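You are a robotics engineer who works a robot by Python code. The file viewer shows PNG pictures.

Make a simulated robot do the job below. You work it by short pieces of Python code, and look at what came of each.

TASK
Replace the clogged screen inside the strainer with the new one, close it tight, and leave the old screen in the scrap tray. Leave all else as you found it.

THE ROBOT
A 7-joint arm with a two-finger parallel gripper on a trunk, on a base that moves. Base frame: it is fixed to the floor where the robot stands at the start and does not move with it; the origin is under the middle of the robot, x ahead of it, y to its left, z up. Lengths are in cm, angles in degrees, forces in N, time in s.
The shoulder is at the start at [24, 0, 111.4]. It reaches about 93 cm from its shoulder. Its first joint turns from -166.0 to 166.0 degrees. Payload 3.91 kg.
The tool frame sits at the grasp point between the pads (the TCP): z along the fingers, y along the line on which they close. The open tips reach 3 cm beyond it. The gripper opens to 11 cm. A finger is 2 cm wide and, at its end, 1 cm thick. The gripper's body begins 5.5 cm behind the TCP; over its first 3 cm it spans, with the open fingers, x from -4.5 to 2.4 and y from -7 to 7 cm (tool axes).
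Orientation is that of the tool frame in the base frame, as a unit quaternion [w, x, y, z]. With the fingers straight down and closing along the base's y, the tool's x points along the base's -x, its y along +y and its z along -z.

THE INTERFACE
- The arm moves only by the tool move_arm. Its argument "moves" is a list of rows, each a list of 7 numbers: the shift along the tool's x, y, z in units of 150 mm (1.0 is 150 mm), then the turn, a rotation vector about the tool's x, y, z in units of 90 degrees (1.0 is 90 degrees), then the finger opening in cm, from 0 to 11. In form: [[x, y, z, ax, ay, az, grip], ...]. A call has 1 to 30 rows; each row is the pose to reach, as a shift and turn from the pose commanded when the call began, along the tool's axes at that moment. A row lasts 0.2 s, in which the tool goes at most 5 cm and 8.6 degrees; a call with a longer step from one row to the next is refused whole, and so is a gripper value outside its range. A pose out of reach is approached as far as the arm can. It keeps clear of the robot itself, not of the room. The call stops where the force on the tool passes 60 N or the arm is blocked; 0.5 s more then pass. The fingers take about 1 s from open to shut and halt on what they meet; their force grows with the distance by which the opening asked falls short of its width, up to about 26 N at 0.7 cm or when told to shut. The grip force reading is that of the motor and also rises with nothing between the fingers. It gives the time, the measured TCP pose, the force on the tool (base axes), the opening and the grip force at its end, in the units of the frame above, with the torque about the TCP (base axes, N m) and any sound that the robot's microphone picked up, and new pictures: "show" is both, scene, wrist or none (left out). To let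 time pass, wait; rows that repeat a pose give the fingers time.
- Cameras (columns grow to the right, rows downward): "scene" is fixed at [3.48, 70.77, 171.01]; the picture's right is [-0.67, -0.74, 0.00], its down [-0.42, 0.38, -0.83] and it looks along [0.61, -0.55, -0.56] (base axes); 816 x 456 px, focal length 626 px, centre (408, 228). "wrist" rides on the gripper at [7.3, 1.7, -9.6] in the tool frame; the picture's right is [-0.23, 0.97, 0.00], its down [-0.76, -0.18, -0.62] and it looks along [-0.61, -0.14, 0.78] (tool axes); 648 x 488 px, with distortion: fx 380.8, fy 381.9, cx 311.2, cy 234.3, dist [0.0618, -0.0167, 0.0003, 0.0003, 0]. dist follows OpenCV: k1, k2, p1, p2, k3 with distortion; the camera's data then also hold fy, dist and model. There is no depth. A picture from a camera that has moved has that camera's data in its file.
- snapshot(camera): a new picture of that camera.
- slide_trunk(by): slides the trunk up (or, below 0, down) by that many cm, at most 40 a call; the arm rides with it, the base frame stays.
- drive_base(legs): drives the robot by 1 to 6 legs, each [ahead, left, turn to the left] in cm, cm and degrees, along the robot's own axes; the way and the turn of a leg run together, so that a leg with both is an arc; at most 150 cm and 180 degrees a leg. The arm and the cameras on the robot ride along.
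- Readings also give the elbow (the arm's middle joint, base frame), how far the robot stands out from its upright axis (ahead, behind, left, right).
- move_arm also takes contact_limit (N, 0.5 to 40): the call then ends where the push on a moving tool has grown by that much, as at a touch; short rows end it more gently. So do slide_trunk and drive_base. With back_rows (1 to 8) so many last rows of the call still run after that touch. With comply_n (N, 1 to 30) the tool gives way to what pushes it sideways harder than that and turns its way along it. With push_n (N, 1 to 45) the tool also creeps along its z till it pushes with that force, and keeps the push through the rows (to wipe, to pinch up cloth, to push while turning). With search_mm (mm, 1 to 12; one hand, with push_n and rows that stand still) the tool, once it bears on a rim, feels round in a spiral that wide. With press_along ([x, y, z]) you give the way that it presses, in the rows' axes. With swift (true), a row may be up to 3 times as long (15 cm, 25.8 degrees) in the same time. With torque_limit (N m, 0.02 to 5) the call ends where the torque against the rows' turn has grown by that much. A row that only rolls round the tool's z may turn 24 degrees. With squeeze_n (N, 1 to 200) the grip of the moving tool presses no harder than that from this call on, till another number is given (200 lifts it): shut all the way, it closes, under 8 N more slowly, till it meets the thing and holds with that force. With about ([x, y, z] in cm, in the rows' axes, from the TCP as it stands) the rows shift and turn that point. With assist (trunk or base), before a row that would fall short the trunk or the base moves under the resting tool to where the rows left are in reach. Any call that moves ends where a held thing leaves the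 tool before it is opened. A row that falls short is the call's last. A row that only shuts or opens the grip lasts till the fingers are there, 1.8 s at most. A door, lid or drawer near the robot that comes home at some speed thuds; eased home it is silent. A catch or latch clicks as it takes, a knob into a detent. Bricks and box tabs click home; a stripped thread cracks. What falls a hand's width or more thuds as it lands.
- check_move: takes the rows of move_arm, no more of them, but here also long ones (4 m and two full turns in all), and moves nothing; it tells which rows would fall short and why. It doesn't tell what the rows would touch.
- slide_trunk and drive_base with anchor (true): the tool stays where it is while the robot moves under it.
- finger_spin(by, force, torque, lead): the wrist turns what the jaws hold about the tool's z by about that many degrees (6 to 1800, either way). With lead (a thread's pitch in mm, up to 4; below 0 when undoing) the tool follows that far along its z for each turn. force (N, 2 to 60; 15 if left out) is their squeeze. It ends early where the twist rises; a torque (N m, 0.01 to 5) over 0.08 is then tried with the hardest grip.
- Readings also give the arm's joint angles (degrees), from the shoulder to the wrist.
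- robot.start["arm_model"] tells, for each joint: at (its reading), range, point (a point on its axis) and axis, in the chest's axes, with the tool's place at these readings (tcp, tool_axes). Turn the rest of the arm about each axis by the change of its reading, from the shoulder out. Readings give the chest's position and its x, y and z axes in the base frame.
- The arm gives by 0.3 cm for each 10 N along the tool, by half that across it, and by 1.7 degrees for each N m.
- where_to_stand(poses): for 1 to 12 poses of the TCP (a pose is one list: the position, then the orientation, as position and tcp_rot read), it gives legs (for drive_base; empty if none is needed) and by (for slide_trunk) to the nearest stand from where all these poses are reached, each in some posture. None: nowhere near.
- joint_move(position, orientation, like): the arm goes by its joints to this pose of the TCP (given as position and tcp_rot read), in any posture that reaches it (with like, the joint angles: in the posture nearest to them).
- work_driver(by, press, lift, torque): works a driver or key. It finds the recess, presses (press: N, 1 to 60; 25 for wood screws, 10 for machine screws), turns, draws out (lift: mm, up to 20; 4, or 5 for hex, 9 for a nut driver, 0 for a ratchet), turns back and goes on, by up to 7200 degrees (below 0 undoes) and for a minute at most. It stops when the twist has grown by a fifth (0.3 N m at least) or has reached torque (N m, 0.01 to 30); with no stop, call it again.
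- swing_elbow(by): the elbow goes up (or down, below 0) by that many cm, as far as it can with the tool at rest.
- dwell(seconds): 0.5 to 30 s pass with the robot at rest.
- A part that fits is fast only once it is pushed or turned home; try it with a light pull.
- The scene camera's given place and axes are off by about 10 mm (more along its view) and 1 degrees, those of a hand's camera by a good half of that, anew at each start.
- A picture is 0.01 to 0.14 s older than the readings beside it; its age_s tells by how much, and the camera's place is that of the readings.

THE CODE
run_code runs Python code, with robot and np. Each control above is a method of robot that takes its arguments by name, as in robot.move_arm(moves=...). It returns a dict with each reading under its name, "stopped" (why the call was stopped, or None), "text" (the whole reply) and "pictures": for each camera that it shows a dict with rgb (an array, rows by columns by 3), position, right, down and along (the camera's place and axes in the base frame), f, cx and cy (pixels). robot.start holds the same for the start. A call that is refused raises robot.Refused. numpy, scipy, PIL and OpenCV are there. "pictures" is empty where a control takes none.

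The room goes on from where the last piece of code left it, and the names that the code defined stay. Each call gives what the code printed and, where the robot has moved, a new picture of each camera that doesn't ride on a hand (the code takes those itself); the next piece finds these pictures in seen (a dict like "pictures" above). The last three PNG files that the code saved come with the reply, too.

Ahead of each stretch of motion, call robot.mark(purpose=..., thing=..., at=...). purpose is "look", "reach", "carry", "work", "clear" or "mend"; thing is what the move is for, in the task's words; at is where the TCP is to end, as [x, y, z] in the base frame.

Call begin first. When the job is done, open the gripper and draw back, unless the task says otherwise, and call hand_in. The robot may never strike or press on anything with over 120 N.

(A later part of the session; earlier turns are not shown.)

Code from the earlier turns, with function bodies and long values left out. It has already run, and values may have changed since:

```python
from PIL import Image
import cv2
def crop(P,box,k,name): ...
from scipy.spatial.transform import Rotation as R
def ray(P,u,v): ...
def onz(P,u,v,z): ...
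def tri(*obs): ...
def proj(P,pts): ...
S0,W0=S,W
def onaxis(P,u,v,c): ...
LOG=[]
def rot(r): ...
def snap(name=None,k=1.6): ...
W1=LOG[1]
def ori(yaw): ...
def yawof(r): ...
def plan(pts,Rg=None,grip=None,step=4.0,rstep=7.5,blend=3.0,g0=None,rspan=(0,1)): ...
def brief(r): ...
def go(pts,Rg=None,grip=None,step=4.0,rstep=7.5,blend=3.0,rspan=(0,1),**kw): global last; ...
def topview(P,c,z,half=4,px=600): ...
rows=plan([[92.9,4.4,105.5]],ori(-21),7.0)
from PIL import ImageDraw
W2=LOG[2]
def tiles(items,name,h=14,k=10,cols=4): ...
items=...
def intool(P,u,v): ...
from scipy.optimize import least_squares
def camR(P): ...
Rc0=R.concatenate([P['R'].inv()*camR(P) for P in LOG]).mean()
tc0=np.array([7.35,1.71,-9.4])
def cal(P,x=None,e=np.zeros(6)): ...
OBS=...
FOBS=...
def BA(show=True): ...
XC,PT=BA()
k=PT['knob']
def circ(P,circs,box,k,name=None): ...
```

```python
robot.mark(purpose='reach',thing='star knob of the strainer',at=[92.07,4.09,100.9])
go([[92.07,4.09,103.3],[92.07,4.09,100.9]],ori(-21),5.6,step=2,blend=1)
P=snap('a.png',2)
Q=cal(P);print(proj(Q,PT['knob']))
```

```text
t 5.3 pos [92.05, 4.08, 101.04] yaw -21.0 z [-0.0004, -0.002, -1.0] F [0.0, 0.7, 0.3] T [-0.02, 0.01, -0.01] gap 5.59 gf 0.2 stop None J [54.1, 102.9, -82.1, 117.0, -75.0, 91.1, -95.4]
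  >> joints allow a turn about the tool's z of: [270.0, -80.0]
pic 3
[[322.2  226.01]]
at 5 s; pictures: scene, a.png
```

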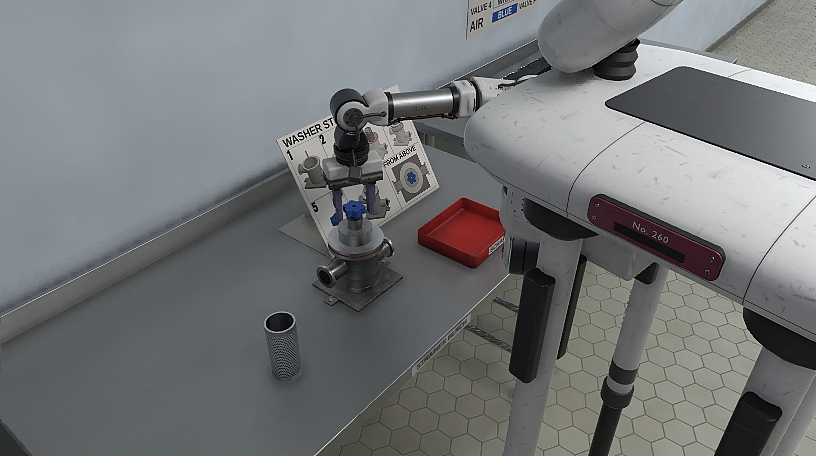

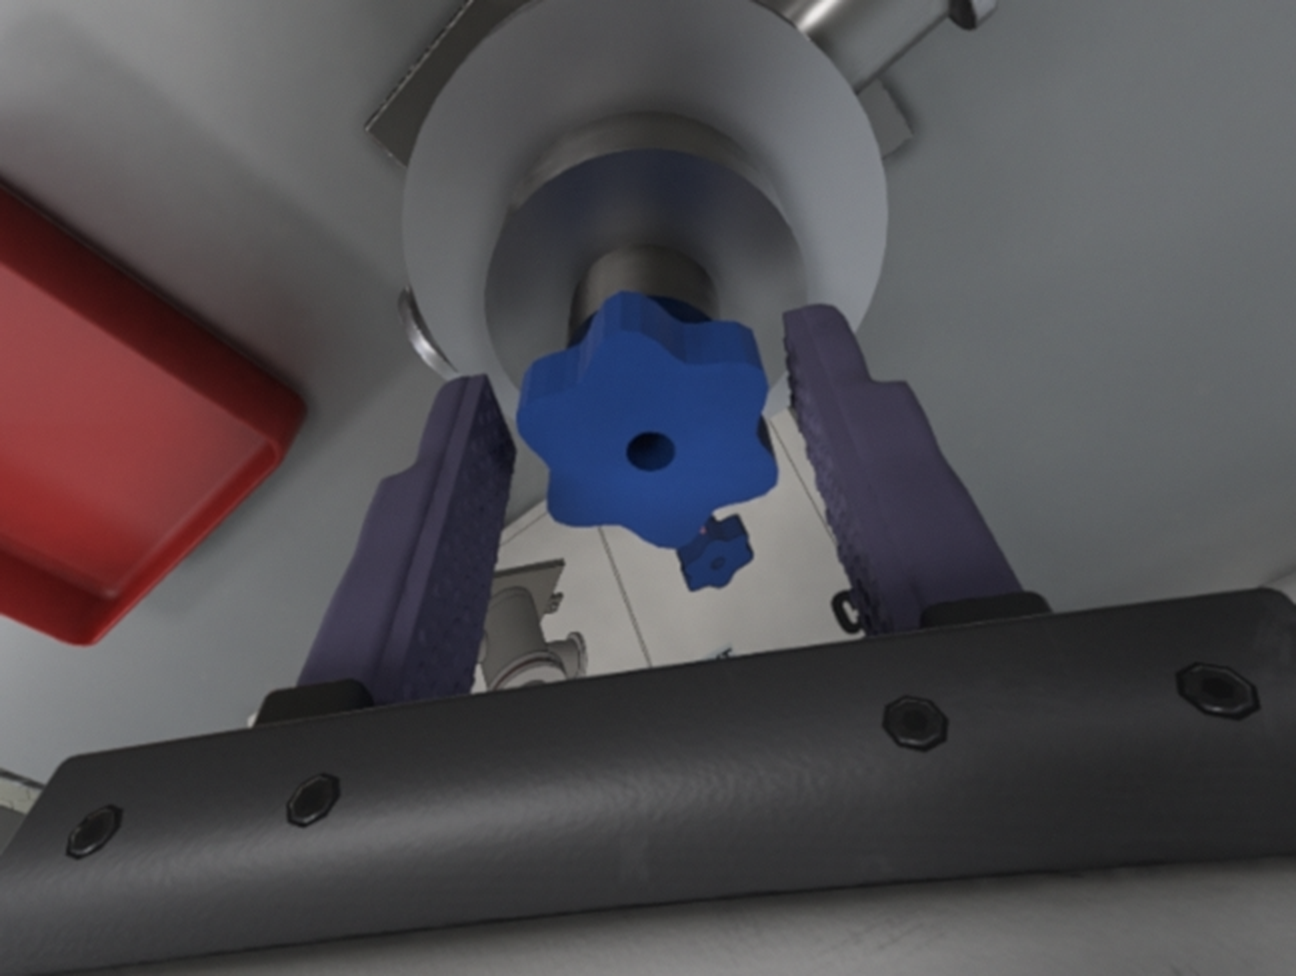

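```python
def hole(P,u,v,h=22):
    a=P['rgb'][int(v)-h:int(v)+h,int(u)-h:int(u)+h].astype(float)
    b=cv2.GaussianBlur(a[...,2]-a[...,0],(0,0),0.7);bg=np.median(b[[0,-1]])
    m=(b<bg*0.72).astype(np.uint8);n,lab=cv2.connectedComponents(m);m=lab==lab[h,h]
    yy,xx=np.nonzero(m);return round(xx.mean()+int(u)-h,2),round(yy.mean()+int(v)-h,2)
h3=hole(LOG[3],325,225);print(h3,hole(LOG[2],299,153))
OBS['knob'].append((3,*h3));OBS['FR'].append((3,182.3,63.5));OBS['ck'].append((3,358.6,281.3))
XC,PT=BA()
last=robot.move_arm(moves=[[0,0,0,0,0,0,0]]);brief(last)
P=snap('a.png',2);print(hole(P,325,225))
```

```text
(np.float64(324.38), np.float64(224.89)) (np.float64(298.82), np.float64(152.85))
cost 9.558946529127583 x [ 0.56 -0.12 -0.22  0.43  0.17 -0.17  0.98  3.06  0.03] sd [0.07 0.06 0.2  0.2  0.2  0.11 0.01 0.18 0.03]
knob [ 92.05   4.15 100.05] [0.09 0.06 0.23]
FR [86.36 -4.22 80.67] [0.1  0.11 0.25]
FL [84.26 10.29 80.54] [0.14 0.14 0.35]
bolt [91.12 12.86 79.87] [0.19 0.17 0.4 ]
ck [107.18  -1.76  87.22] [0.19 0.13 0.33]
cc [104.99  -2.07  83.7 ] [0.18 0.13 0.36]
t 6.5 pos [92.1, 4.08, 101.0] yaw -20.9 z [0.0043, 0.0012, -1.0] F [5.8, 4.8, -0.1] T [-0.07, 0.11, 0.01] gap 4.36 gf 26.3 stop None J [54.1, 102.9, -82.0, 117.1, -75.1, 91.0, -95.4]
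  >> mean force: [2.19, 2.91, -0.07]
  >> joints allow a turn about the tool's z of: [270.0, -80.0]
pic 4
(np.float64(320.23), np.float64(226.11))
at 7 s; pictures: scene, a.png
```

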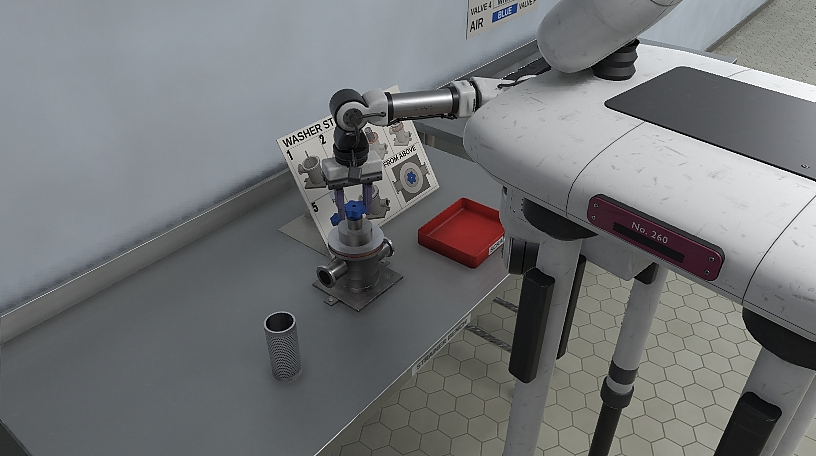

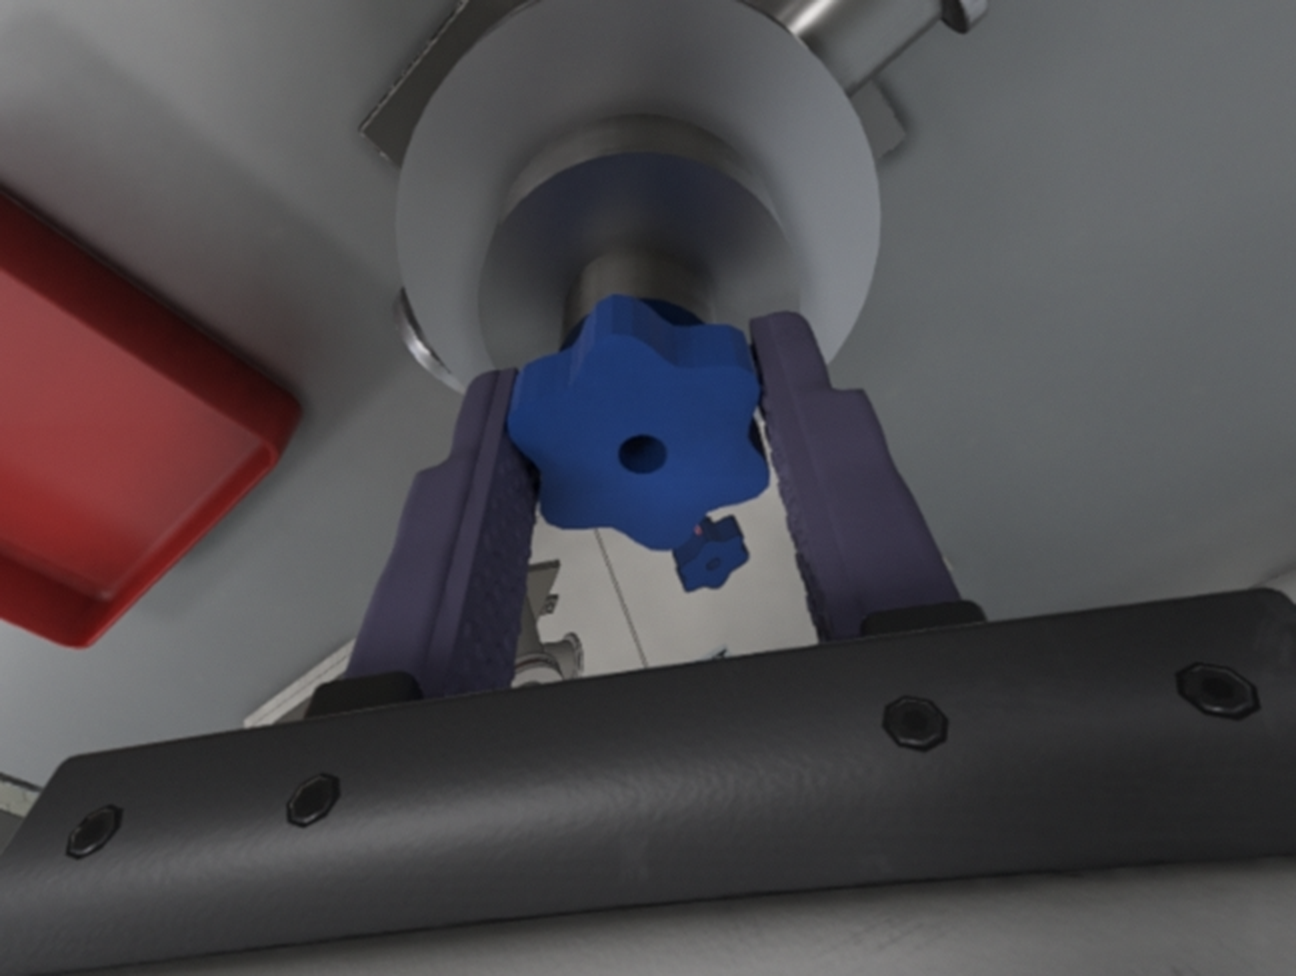

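```python
robot.mark(purpose='work',thing='star knob of the strainer',at=[92.1,4.12,102])
last=robot.finger_spin(by=-360,force=25,torque=2.0,lead=-1.5);brief(last)
P=snap('a.png',2)
```

```text
t 22.2 pos [92.01, 4.15, 101.13] yaw -21.1 z [0.0038, 0.0095, -0.9999] F [0.5, -0.1, -0.7] T [0.01, -0.03, 0.02] gap 6.66 gf 0.1 stop None J [53.8, 100.9, -80.5, 116.9, -75.9, 92.9, -95.0]
  >> mean force: [-0.13, 0.03, -1.66]
  >> fingers rolled: -360.0
  >> strokes: 3
pic 5
at 22 s; pictures: scene, a.png
```

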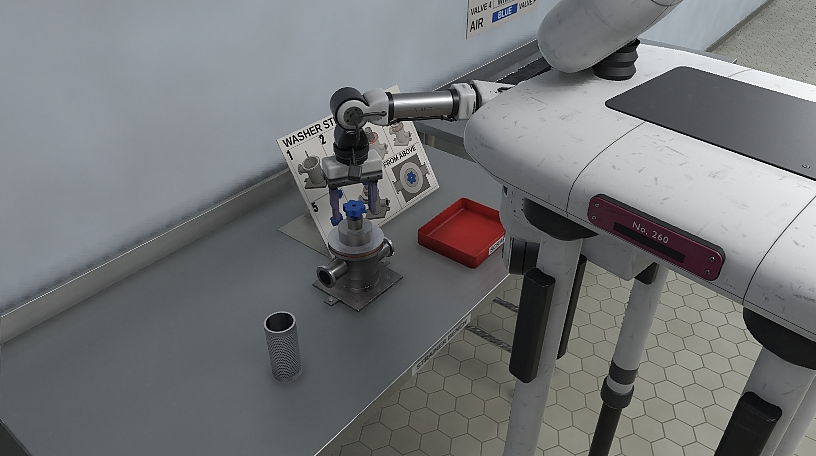

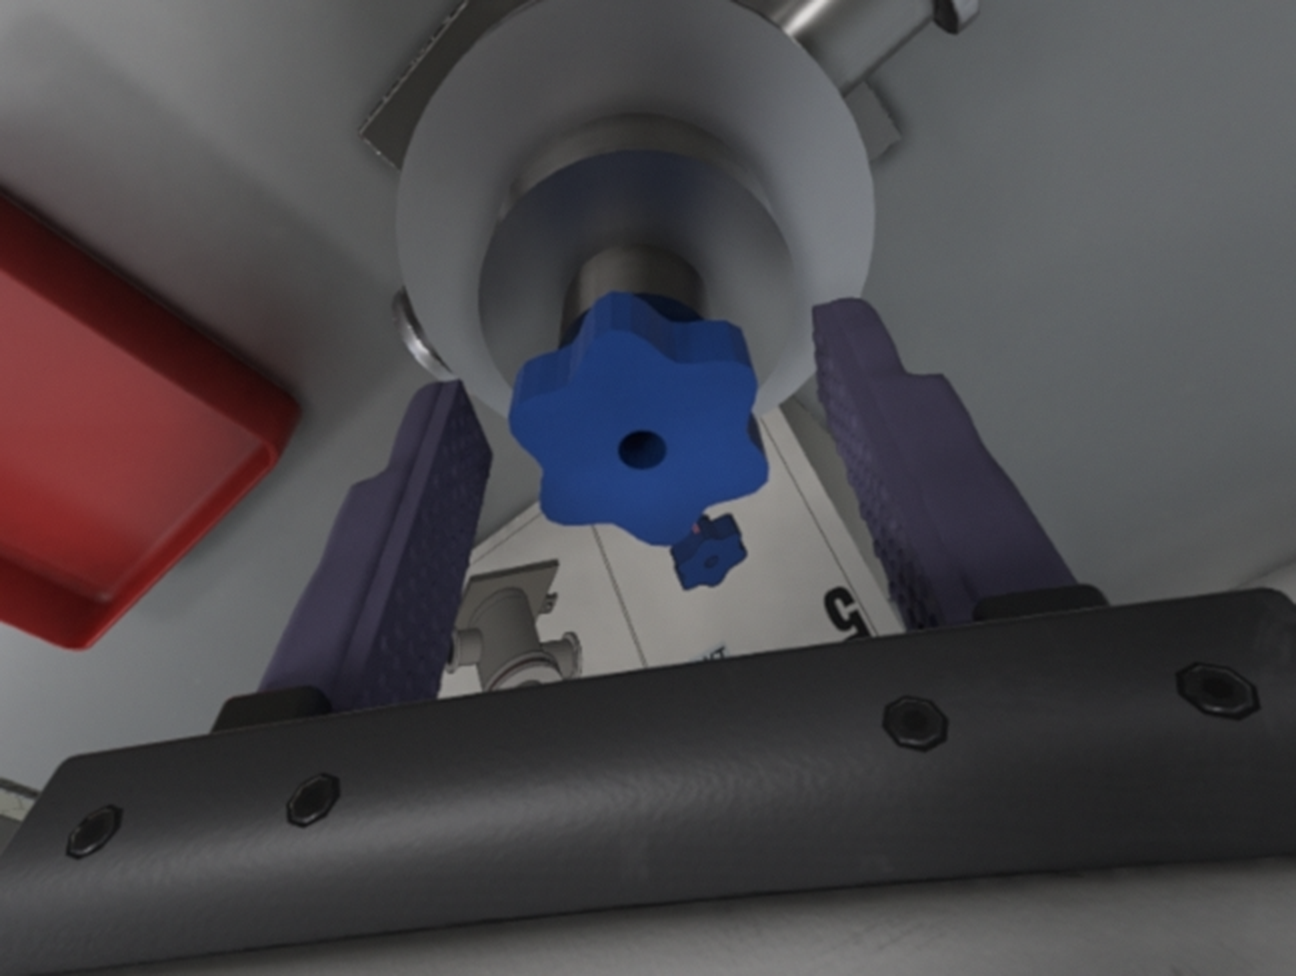

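```python
def scene(n=4):
    Ps=[robot.snapshot(camera='scene')['pictures']['scene'] for _ in range(n)]
    P=dict(Ps[0]);P['rgb']=np.mean([p['rgb'] for p in Ps],0).round().astype(np.uint8);return P
S1=scene(1)
tiles([(S0,354,213),(S1,354,213)],'a.png',h=18,k=16,cols=2)
tiles([(LOG[4],320,190),(LOG[5],320,190)],'b.png',h=75,k=4,cols=2)
for i in (3,4,5):
    h=hole(LOG[i],321,225);Q=cal(LOG[i]);print(h,onz(Q,*h,100.05),onaxis(Q,*h,[92.05,4.15]))
def shift(A,B,box):
    x0,y0,x1,y1=box
    a=cv2.cvtColor(A['rgb'],cv2.COLOR_RGB2GRAY).astype(np.float32);b=cv2.cvtColor(B['rgb'],cv2.COLOR_RGB2GRAY).astype(np.float32)
    M=np.array([[1,0,x0],[0,1,y0]],np.float32)
    c,M=cv2.findTransformECC(a[y0:y1,x0:x1].copy(),b,M,cv2.MOTION_TRANSLATION,(3,100,1e-5),None,1)
    return M[:,2]-[x0,y0],round(c,3)
print(shift(S0,S1,(345,200,364,216)),shift(S0,S1,(335,235,380,262)))
for n,b in dict(hole=(300,210,340,245),dome=(270,48,370,90),neck=(285,118,350,142),FR=(172,50,198,80)).items(): print(n,shift(LOG[4],LOG[5],b))
```

```text
(np.float64(324.34), np.float64(224.9)) [ 92.04   4.19 100.05] [ 92.07   4.18 100.01]
(np.float64(320.26), np.float64(226.1)) [ 92.09   4.11 100.05] [ 92.04   4.14 100.13]
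(np.float64(320.2), np.float64(224.06)) [ 92.11   4.04 100.05] [ 92.02   4.1  100.2 ]
(array([-0.03, -0.52]), 0.923) (array([ 0.07, -0.06]), 0.965)
hole (array([-0.06, -2.19]), 0.992)
dome (array([-0.81, -0.85]), 0.983)
neck (array([-2.2 ,  0.48]), 0.963)
FR (array([-0.43,  0.67]), 0.963)
at 22 s; pictures: a.png, b.png
```

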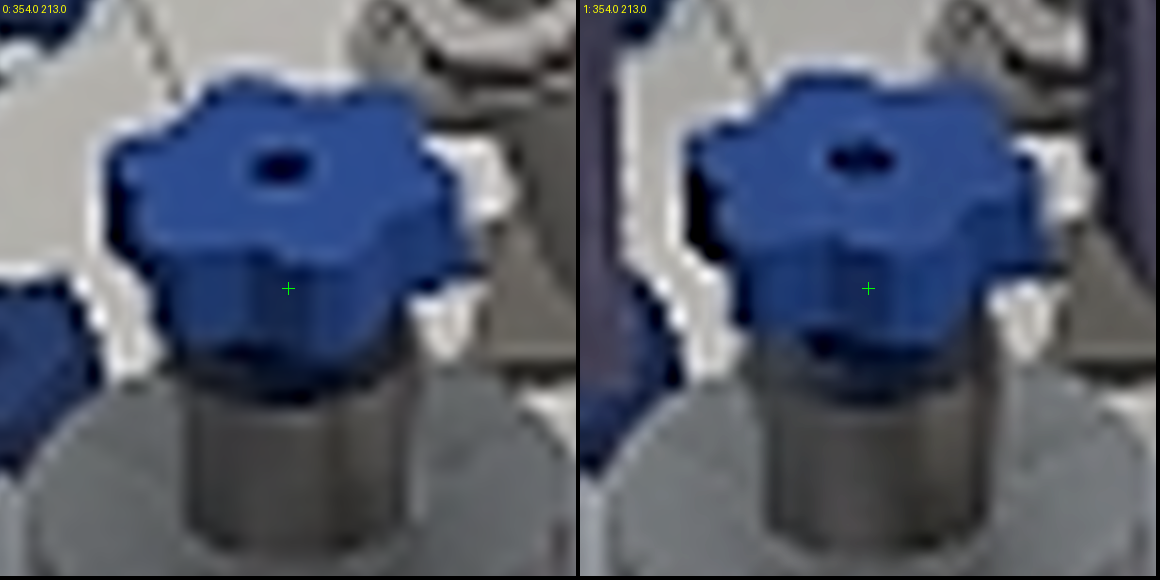

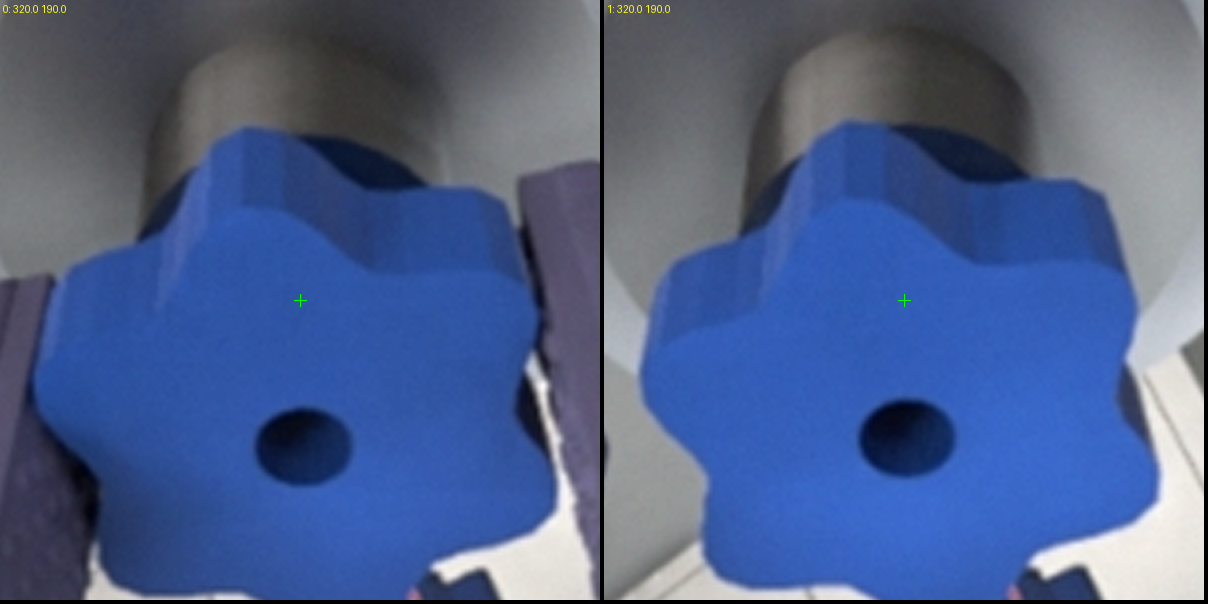

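```python
robot.mark(purpose='work',thing='star knob of the strainer',at=[92.05,4.15,102])
last=robot.finger_spin(by=-1800,force=20,torque=1.0,lead=-1.25);brief(last)
P=snap('a.png',2);S2=scene(1)
tiles([(S0,354,213),(S2,354,213)],'b.png',h=18,k=16,cols=2)
```

```text
t 70.4 pos [91.95, 4.16, 102.14] yaw 39.7 z [0.0005, 0.0044, -1.0] F [0.0, -0.3, -0.4] T [0.01, 0.02, 0.0] gap 4.34 gf 17.7 stop it has come off its thread and is still held J [52.1, 94.8, -75.4, 116.3, -79.0, 100.5, -154.2]
  >> fingers rolled: -1140.0
  >> strokes: 7
  >> stopped: it has come off its thread and is still held
pic 6
at 70 s; pictures: scene, a.png, b.png
```

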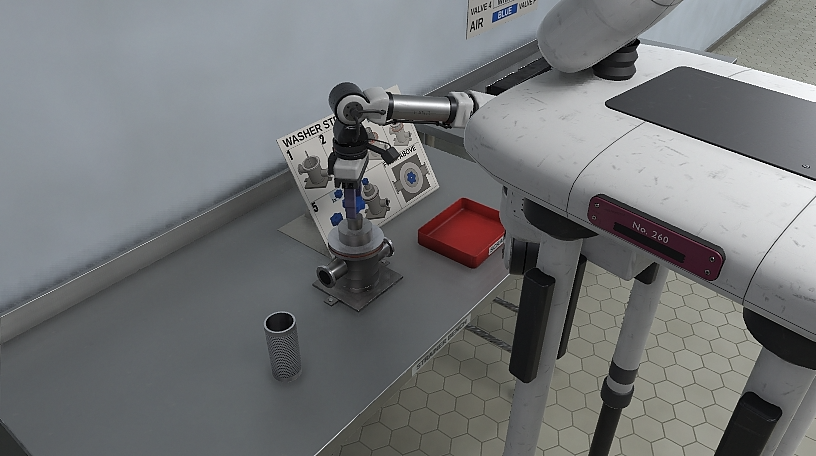

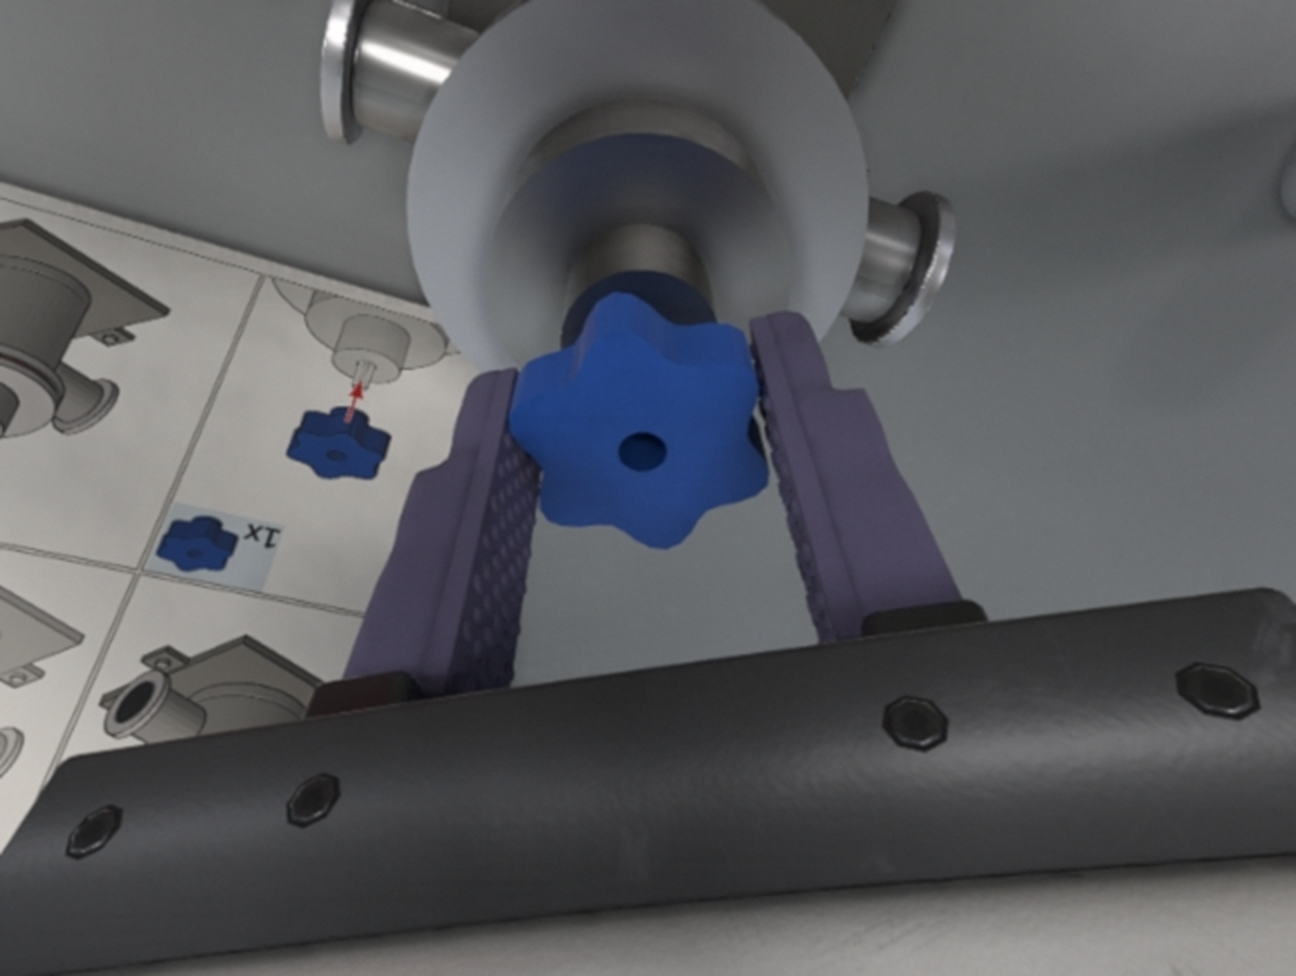

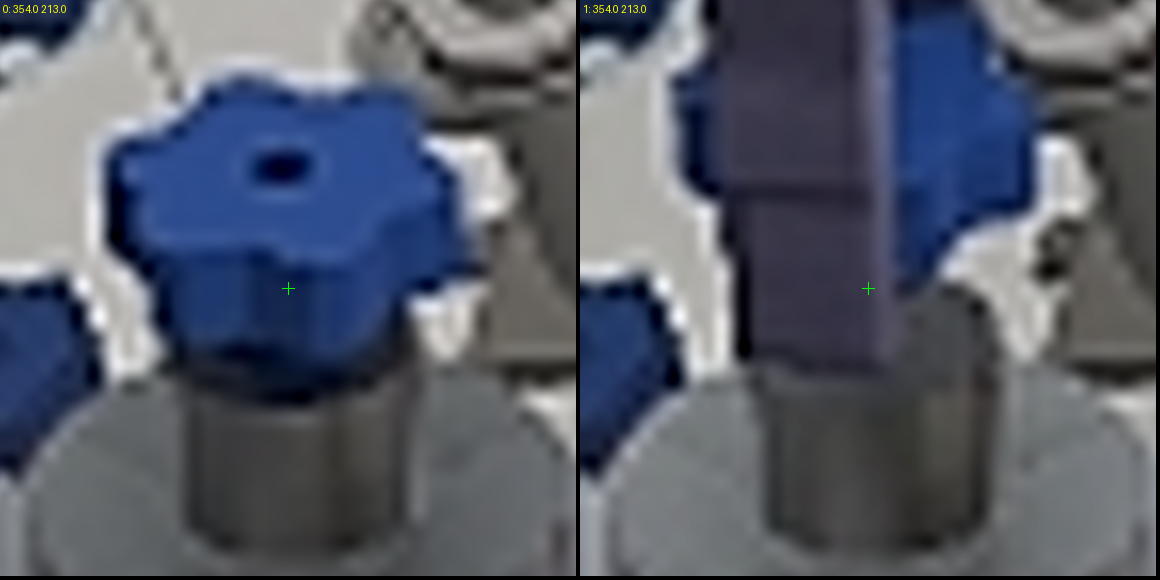

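```python
print(last['text'])
OBS['ck'].append((6,168.2,227.3));OBS['cc'].append((6,182.3,181.5))
OBS['grid']=[(2,326.3,325.5),(6,69.3,284.8)]
XC,PT=BA()
tiles([(LOG[i],u,v) for n in ('ck','cc','grid','FR') for i,u,v in OBS[n]],'a.png')
for p,y in [([79,-7,83.5],9),([77,12,83.5],39),([76,13,86],9),([99,24,86],9),([93,24,83.5],39)]:
    print(p,robot.check_move(moves=plan([[92,4.15,107],[p[0],p[1],107],p],ori(y),0))['text'])
```

```text
time: 70.4
position: [91.95, 4.16, 102.14]
tcp_rot: [0.001, -0.34, 0.941, 0.002]
force: [0.0, -0.3, -0.4]
ft_torque: [0.01, 0.02, 0.0]
finger_gap: 4.34
gripper_force: 17.7
joint angles: [52.1, 94.8, -75.4, 116.3, -79.0, 100.5, -154.2]
elbow: [74.28, -26.94, 115.53]
trunk travel left (down, up): [-62.9, 5.4]
robot x, y, heading: [26.08, -0.17, -0.5]
stands out: [71.7, 34.0, 34.0, 34.0]
chest position: [39.76, -0.17, 111.31]
chest axes: [[1.0, -0.0066, 0.0], [0.0066, 1.0, 0.0], [0.0, 0.0, 1.0]]
fingers rolled: -1140.0
strokes: 7
stopped: it has come off its thread and is still held
cost 12.201827467927316 x [ 0.57 -0.12 -0.3   0.44  0.32 -0.2   0.99  3.07  0.05] sd [0.07 0.05 0.19 0.16 0.18 0.11 0.01 0.18 0.03]
knob [ 91.99   4.19 100.07] [0.08 0.04 0.21]
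FR [86.25 -4.19 80.66] [0.08 0.08 0.25]
FL [84.15 10.35 80.51] [0.13 0.12 0.33]
bolt [91.03 12.92 79.82] [0.19 0.15 0.38]
ck [107.03  -1.66  87.28] [0.16 0.08 0.29]
cc [104.91  -2.04  83.63] [0.17 0.09 0.34]
grid [110.71  -6.17  92.43] [0.25 0.13 0.29]
[79, -7, 83.5] every row is in reach
[77, 12, 83.5] every row is in reach
[76, 13, 86] every row is in reach
[99, 24, 86] every row is in reach
[93, 24, 83.5] every row is in reach
at 70 s; pictures: scene, a.png
```

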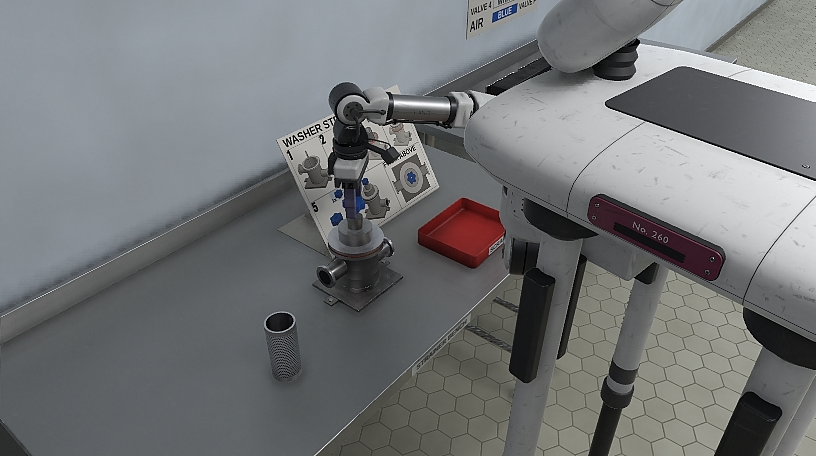

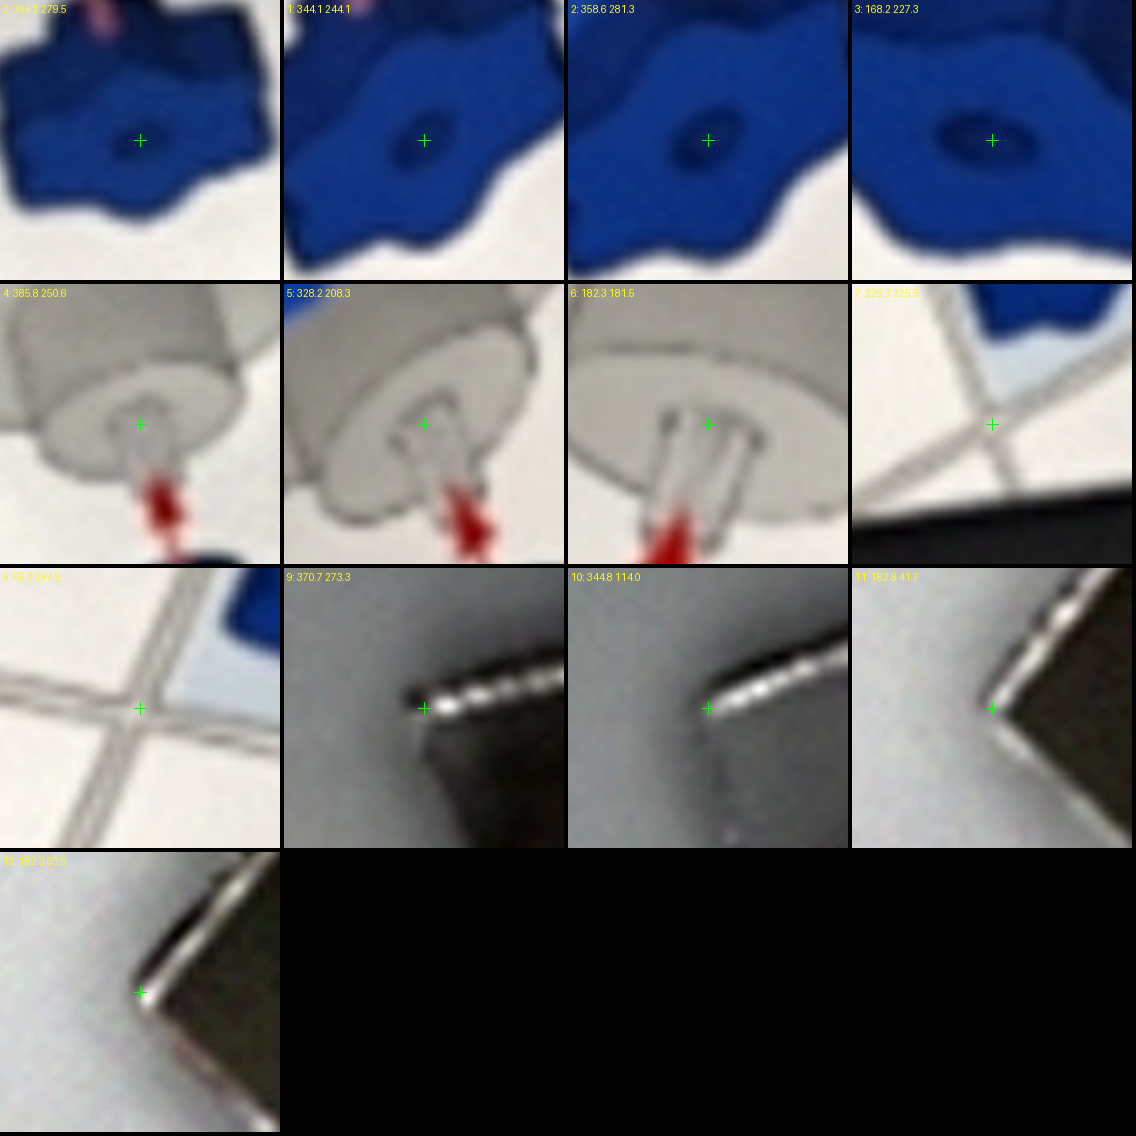

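```python
AX=np.array([92.0,4.17])
robot.mark(purpose='carry',thing='star knob of the strainer',at=[78.5,-7,83.2])
rows=plan([[91.97,4.16,104.6]],None,0,step=1.0)
p_save=last
r2=plan([[91.97,4.16,107],[80,-5.7,105],[78.5,-7,94],[78.5,-7,84.6]],ori(9),0,step=2.2,blend=2.2,rspan=(0.1,0.9))
print(len(r2),np.array(r2)[:4])
last=robot.move_arm(moves=r2);brief(last)
P=snap('a.png',1.5)
if last['stopped'] is None:
    go([[78.5,-7,82.4]],ori(9),0,step=0.25,contact_limit=3)
    P=snap('b.png',1.5);crop(scene(1),(380,220,500,340),6,'c.png')
```

```text
19 [[-0.    0.   -0.07  0.    0.    0.    0.  ]
 [ 0.    0.   -0.22  0.    0.    0.    0.  ]
 [ 0.1   0.   -0.31  0.    0.    0.02  0.  ]
 [ 0.25  0.   -0.29  0.    0.    0.04  0.  ]]
t 74.6 pos [78.62, -7.09, 84.59] yaw 8.9 z [0.0002, -0.002, -1.0] F [-0.2, -0.7, -0.5] T [0.01, -0.01, 0.0] gap 4.36 gf 26.0 stop None J [84.4, 84.8, -100.7, 141.7, -101.6, 87.7, -131.3]
  >> joints allow a turn about the tool's z of: [310.0, -40.0]
pic 7
t 76.6 pos [78.37, -6.91, 83.5] yaw 8.9 z [0.0002, -0.002, -1.0] F [-0.8, -0.3, 1.1] T [0.0, 0.03, -0.01] gap 4.36 gf 25.4 stop stopped in row 8: the force on the tool changed by as much as was asked; the commanded pose now lies on the row's line, as far along as the tool got J [84.1, 84.2, -102.9, 141.4, -103.7, 86.7, -131.0]
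  >> joints allow a turn about the tool's z of: [310.0, -40.0]
  >> stopped in row 8: the force on the tool changed by as much as was asked; the commanded pose now lies on the row's line, as far along as the tool got
pic 8
at 77 s; pictures: scene, a.png, b.png, c.png
```

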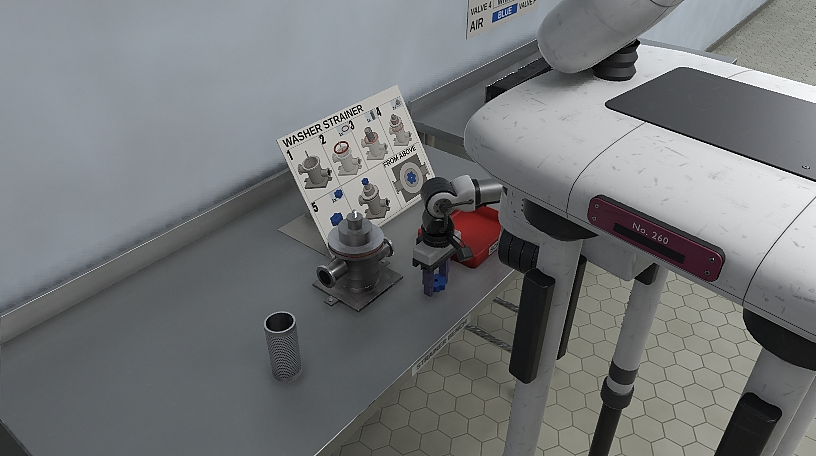

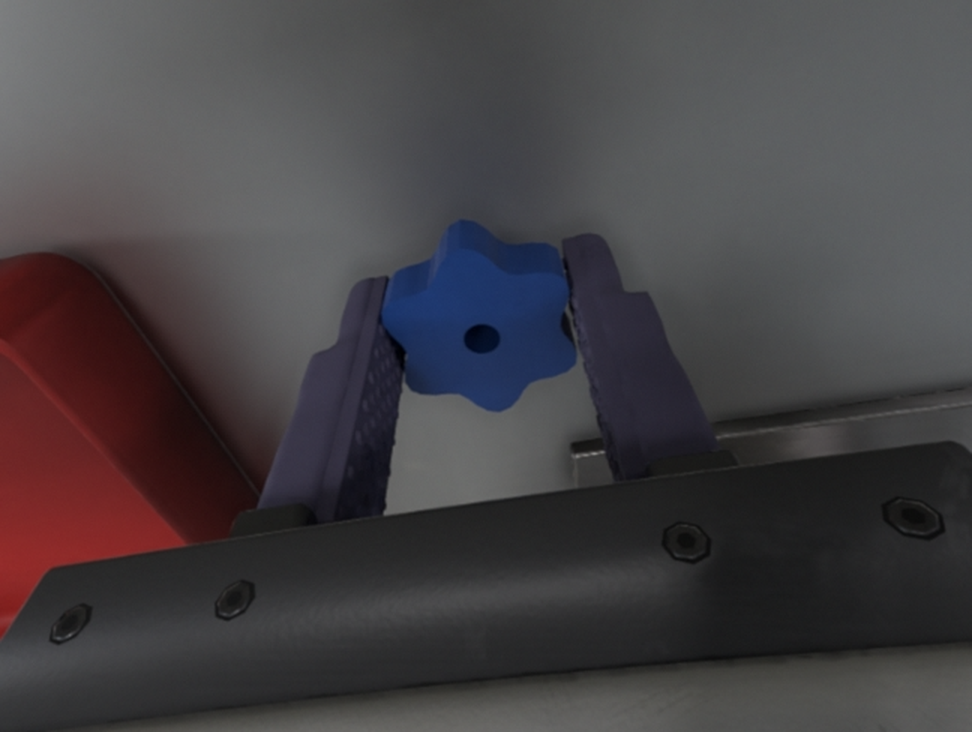

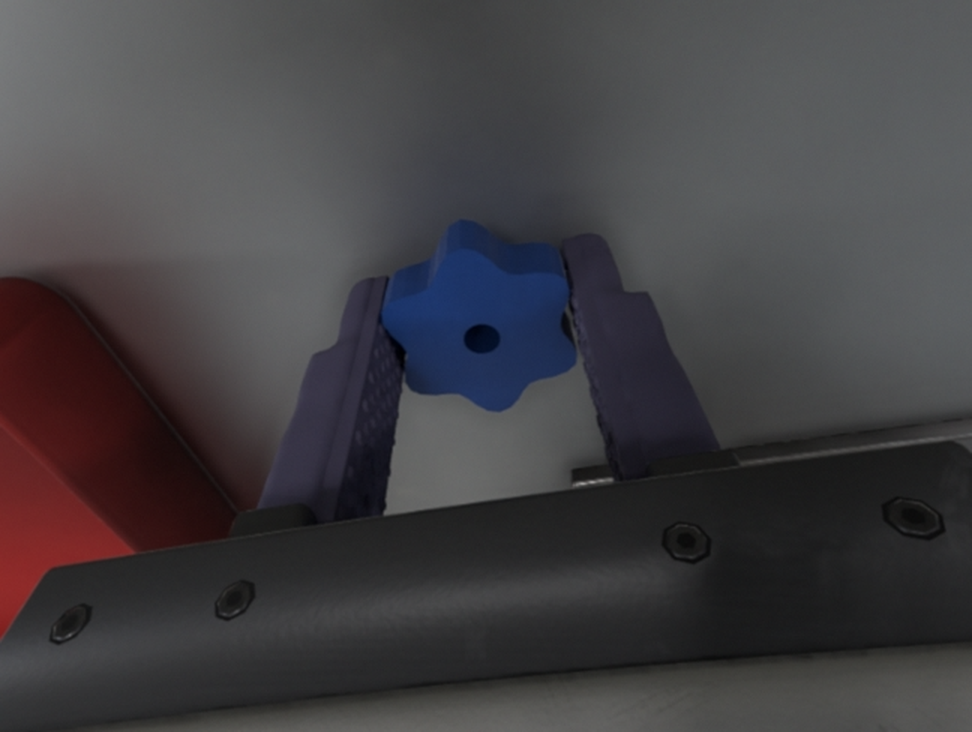

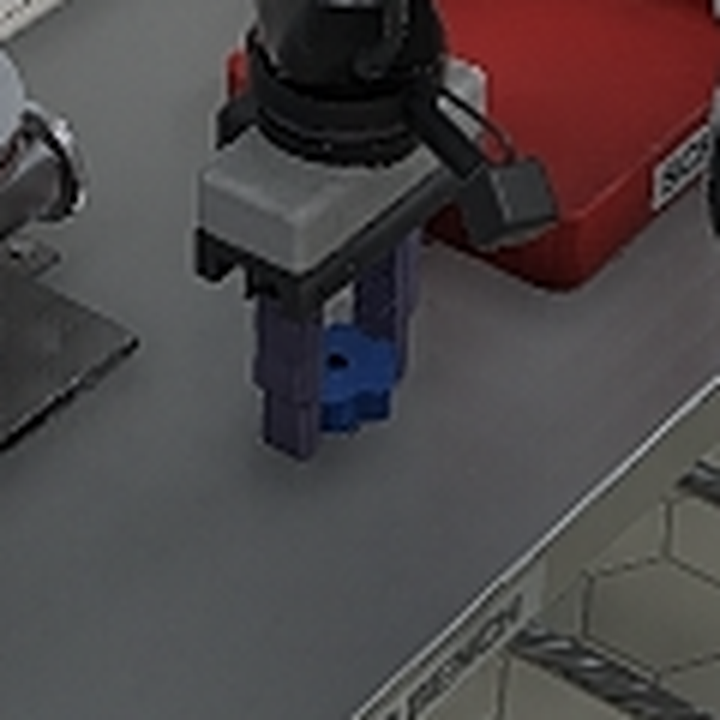

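```python
for P in LOG: print(P['tcp'],P['position']-(camR(P)*Rc0.inv()).apply(tc0))
KN=np.array([78.42,-6.95,83.5])
robot.mark(purpose='clear',thing='star knob of the strainer',at=[78.42,-6.95,83.5])
last=robot.move_arm(moves=[[0,0,0,0,0,0,5.8]]);brief(last)
P=snap()
robot.mark(purpose='reach',thing='cover of the strainer',at=[92,4.17,98.4])
go([[78.42,-6.95,93],[81,-4.8,105],[92,4.17,105.5],[92,4.17,103.5]],ori(9),5.8,step=3.5,blend=4)
P=snap('a.png',2);crop(scene(1),(300,170,480,330),5,'c.png')
```

```text
[ 51.8   -5.05 113.41] [ 51.85  -5.09 113.38]
[ 77.54  -5.47 113.36] [ 77.5   -5.46 113.35]
[ 93.04   4.46 105.41] [ 92.99   4.58 105.4 ]
[ 92.05   4.08 101.04] [ 91.88   4.08 101.08]
[ 92.1    4.08 101.  ] [ 91.98   4.2  101.13]
[ 92.01   4.15 101.13] [ 91.99   4.06 101.41]
[ 91.95   4.16 102.14] [ 91.95   4.3  102.16]
[78.62 -7.09 84.59] [78.36 -6.97 84.71]
[78.37 -6.91 83.5 ] [78.49 -6.86 83.43]
t 77.4 pos [78.37, -6.91, 83.5] yaw 8.9 z [0.0002, -0.002, -1.0] F [-0.3, -1.1, 0.8] T [0.0, -0.01, 0.0] gap 5.74 gf 0.0 stop None J [84.1, 84.2, -102.9, 141.4, -103.7, 86.7, -131.0]
  >> mean force: [0.29, -0.25, -0.07]
  >> joints allow a turn about the tool's z of: [310.0, -40.0]
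pic 9
t 80.2 pos [92.04, 3.88, 103.42] yaw 9.1 z [-0.0003, 0.004, -1.0] F [-0.8, 0.2, -0.3] T [0.03, 0.01, -0.02] gap 5.74 gf 0.0 stop None J [53.7, 101.3, -77.6, 115.6, -74.3, 95.9, -125.4]
  >> joints allow a turn about the tool's z of: [300.0, -50.0]
pic 10
at 80 s; pictures: scene, a.png, c.png
```

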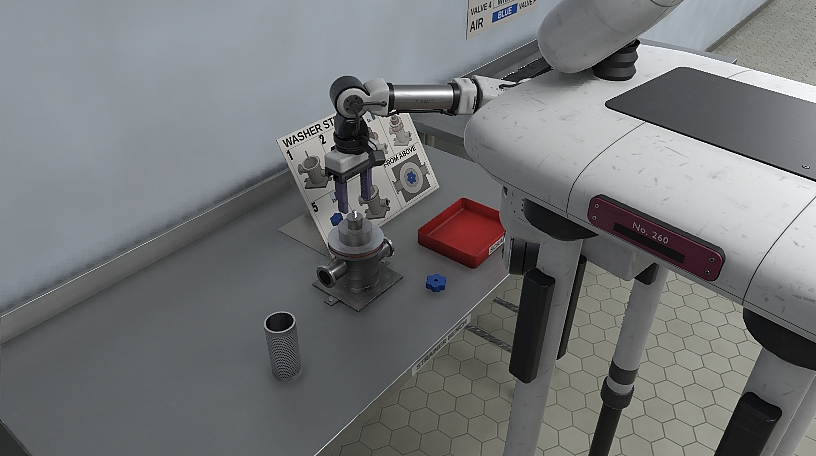

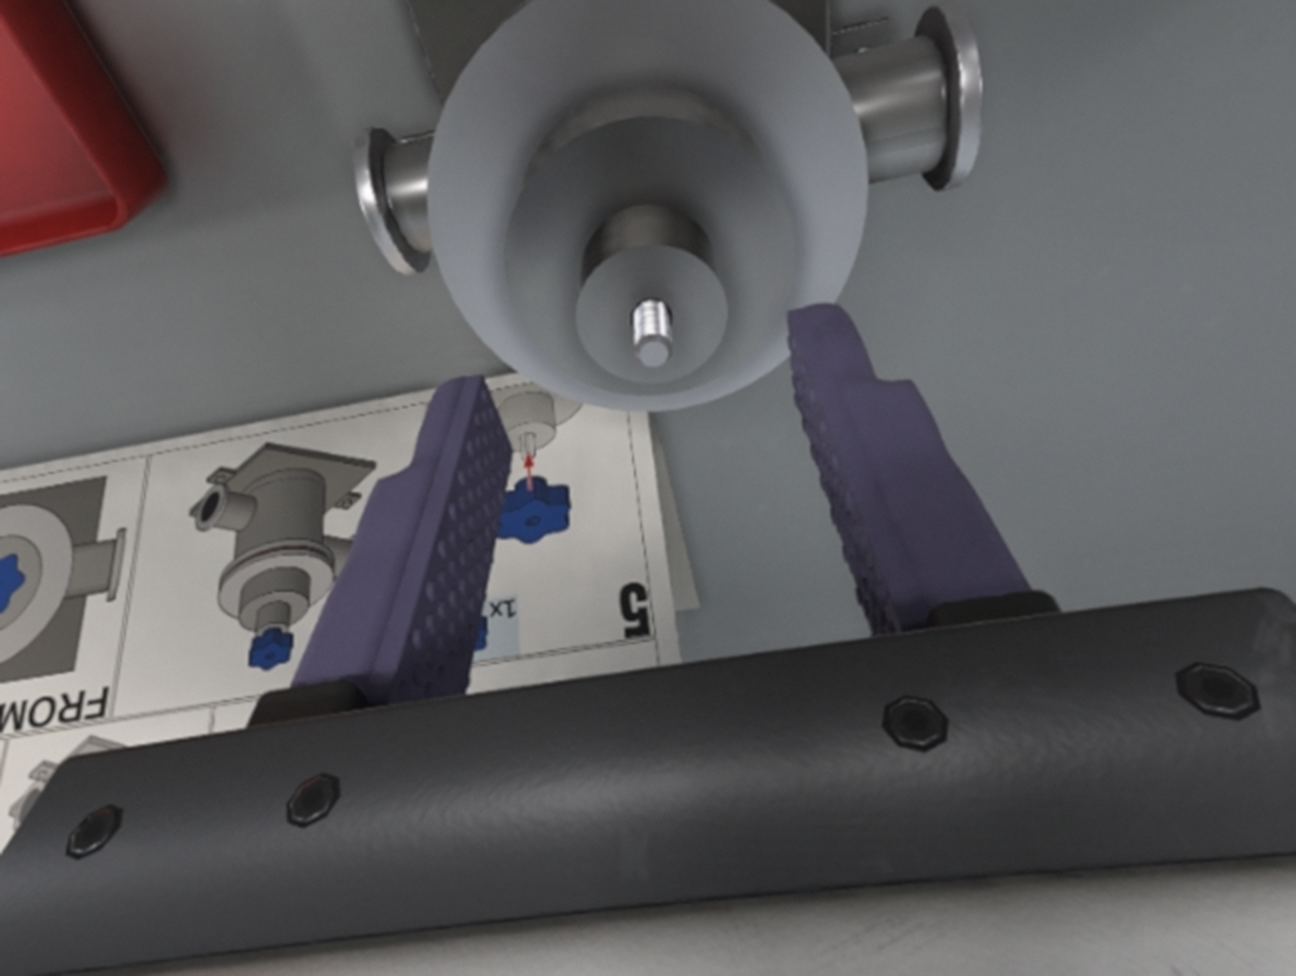

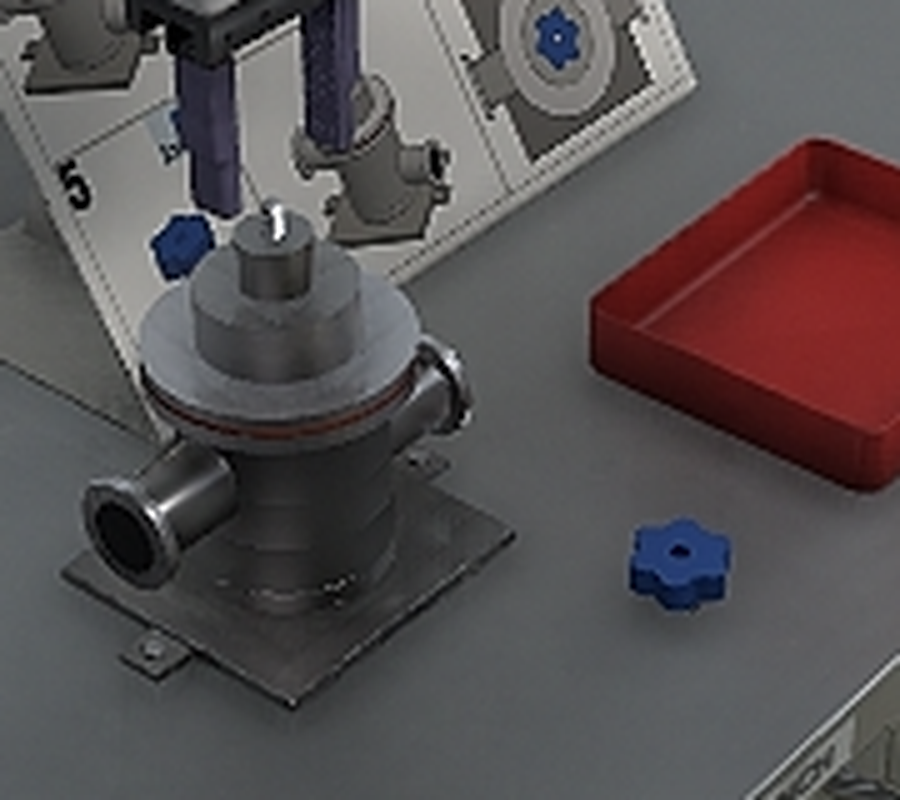

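```python
Q=cal(LOG[10]);print(Q['tcp'])
print('stud top',onaxis(Q,326.3,175.6,AX),'neck top',onaxis(Q,325.8,158.5,AX))
for z in (97.3,97.6,97.9):
    pp=[onz(Q,u/2-.25,v/2-.25,z) for u,v in [(577,313),(728,311),(652,245),(654,383)]]
    print(z,(pp[0]+pp[1])/2,(pp[2]+pp[3])/2,np.linalg.norm(pp[0]-pp[1]),np.linalg.norm(pp[2]-pp[3]))
c=onaxis(Q,326.3,175.6,AX)
circ(Q,[(c[0],c[1],z,r) for z,r in [(c[2],0.3),(97.6,1.5),(95.1,1.5),(95.1,3.5),(92.4,3.5),(92.4,6.0)]],(200,0,450,220),4,'b.png')
d=np.array([c[0],c[1],98.5])-Q['tcp'];print(d)
robot.mark(purpose='reach',thing='cover of the strainer',at=[92,4.17,98.5])
go([np.array(last['position'])+d],ori(9),4.2,step=2)
P=snap('a.png',2)
```

```text
[ 92.01   3.95 103.48]
stud top [92.    4.25 99.06] neck top [92.    4.27 97.53]
97.3 [91.98  4.28 97.3 ] [92.14  4.29 97.3 ] 3.444408907479564 3.4584646540689317
97.6 [91.83  4.28 97.6 ] [91.99  4.29 97.6 ] 3.3794132095160383 3.393203725383821
97.9 [91.68  4.28 97.9 ] [91.83  4.29 97.9 ] 3.314417511552508 3.3279427966987103
[-0.01  0.3  -4.98]
t 81.4 pos [91.87, 4.53, 98.45] yaw 9.1 z [0.0017, 0.0041, -1.0] F [0.3, 0.8, 1.1] T [0.01, -0.01, 0.0] gap 4.14 gf 0.1 stop None J [53.2, 98.1, -82.9, 117.8, -79.5, 92.2, -124.0]
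  >> joints allow a turn about the tool's z of: [300.0, -50.0]
pic 11
at 81 s; pictures: scene, b.png, a.png
```

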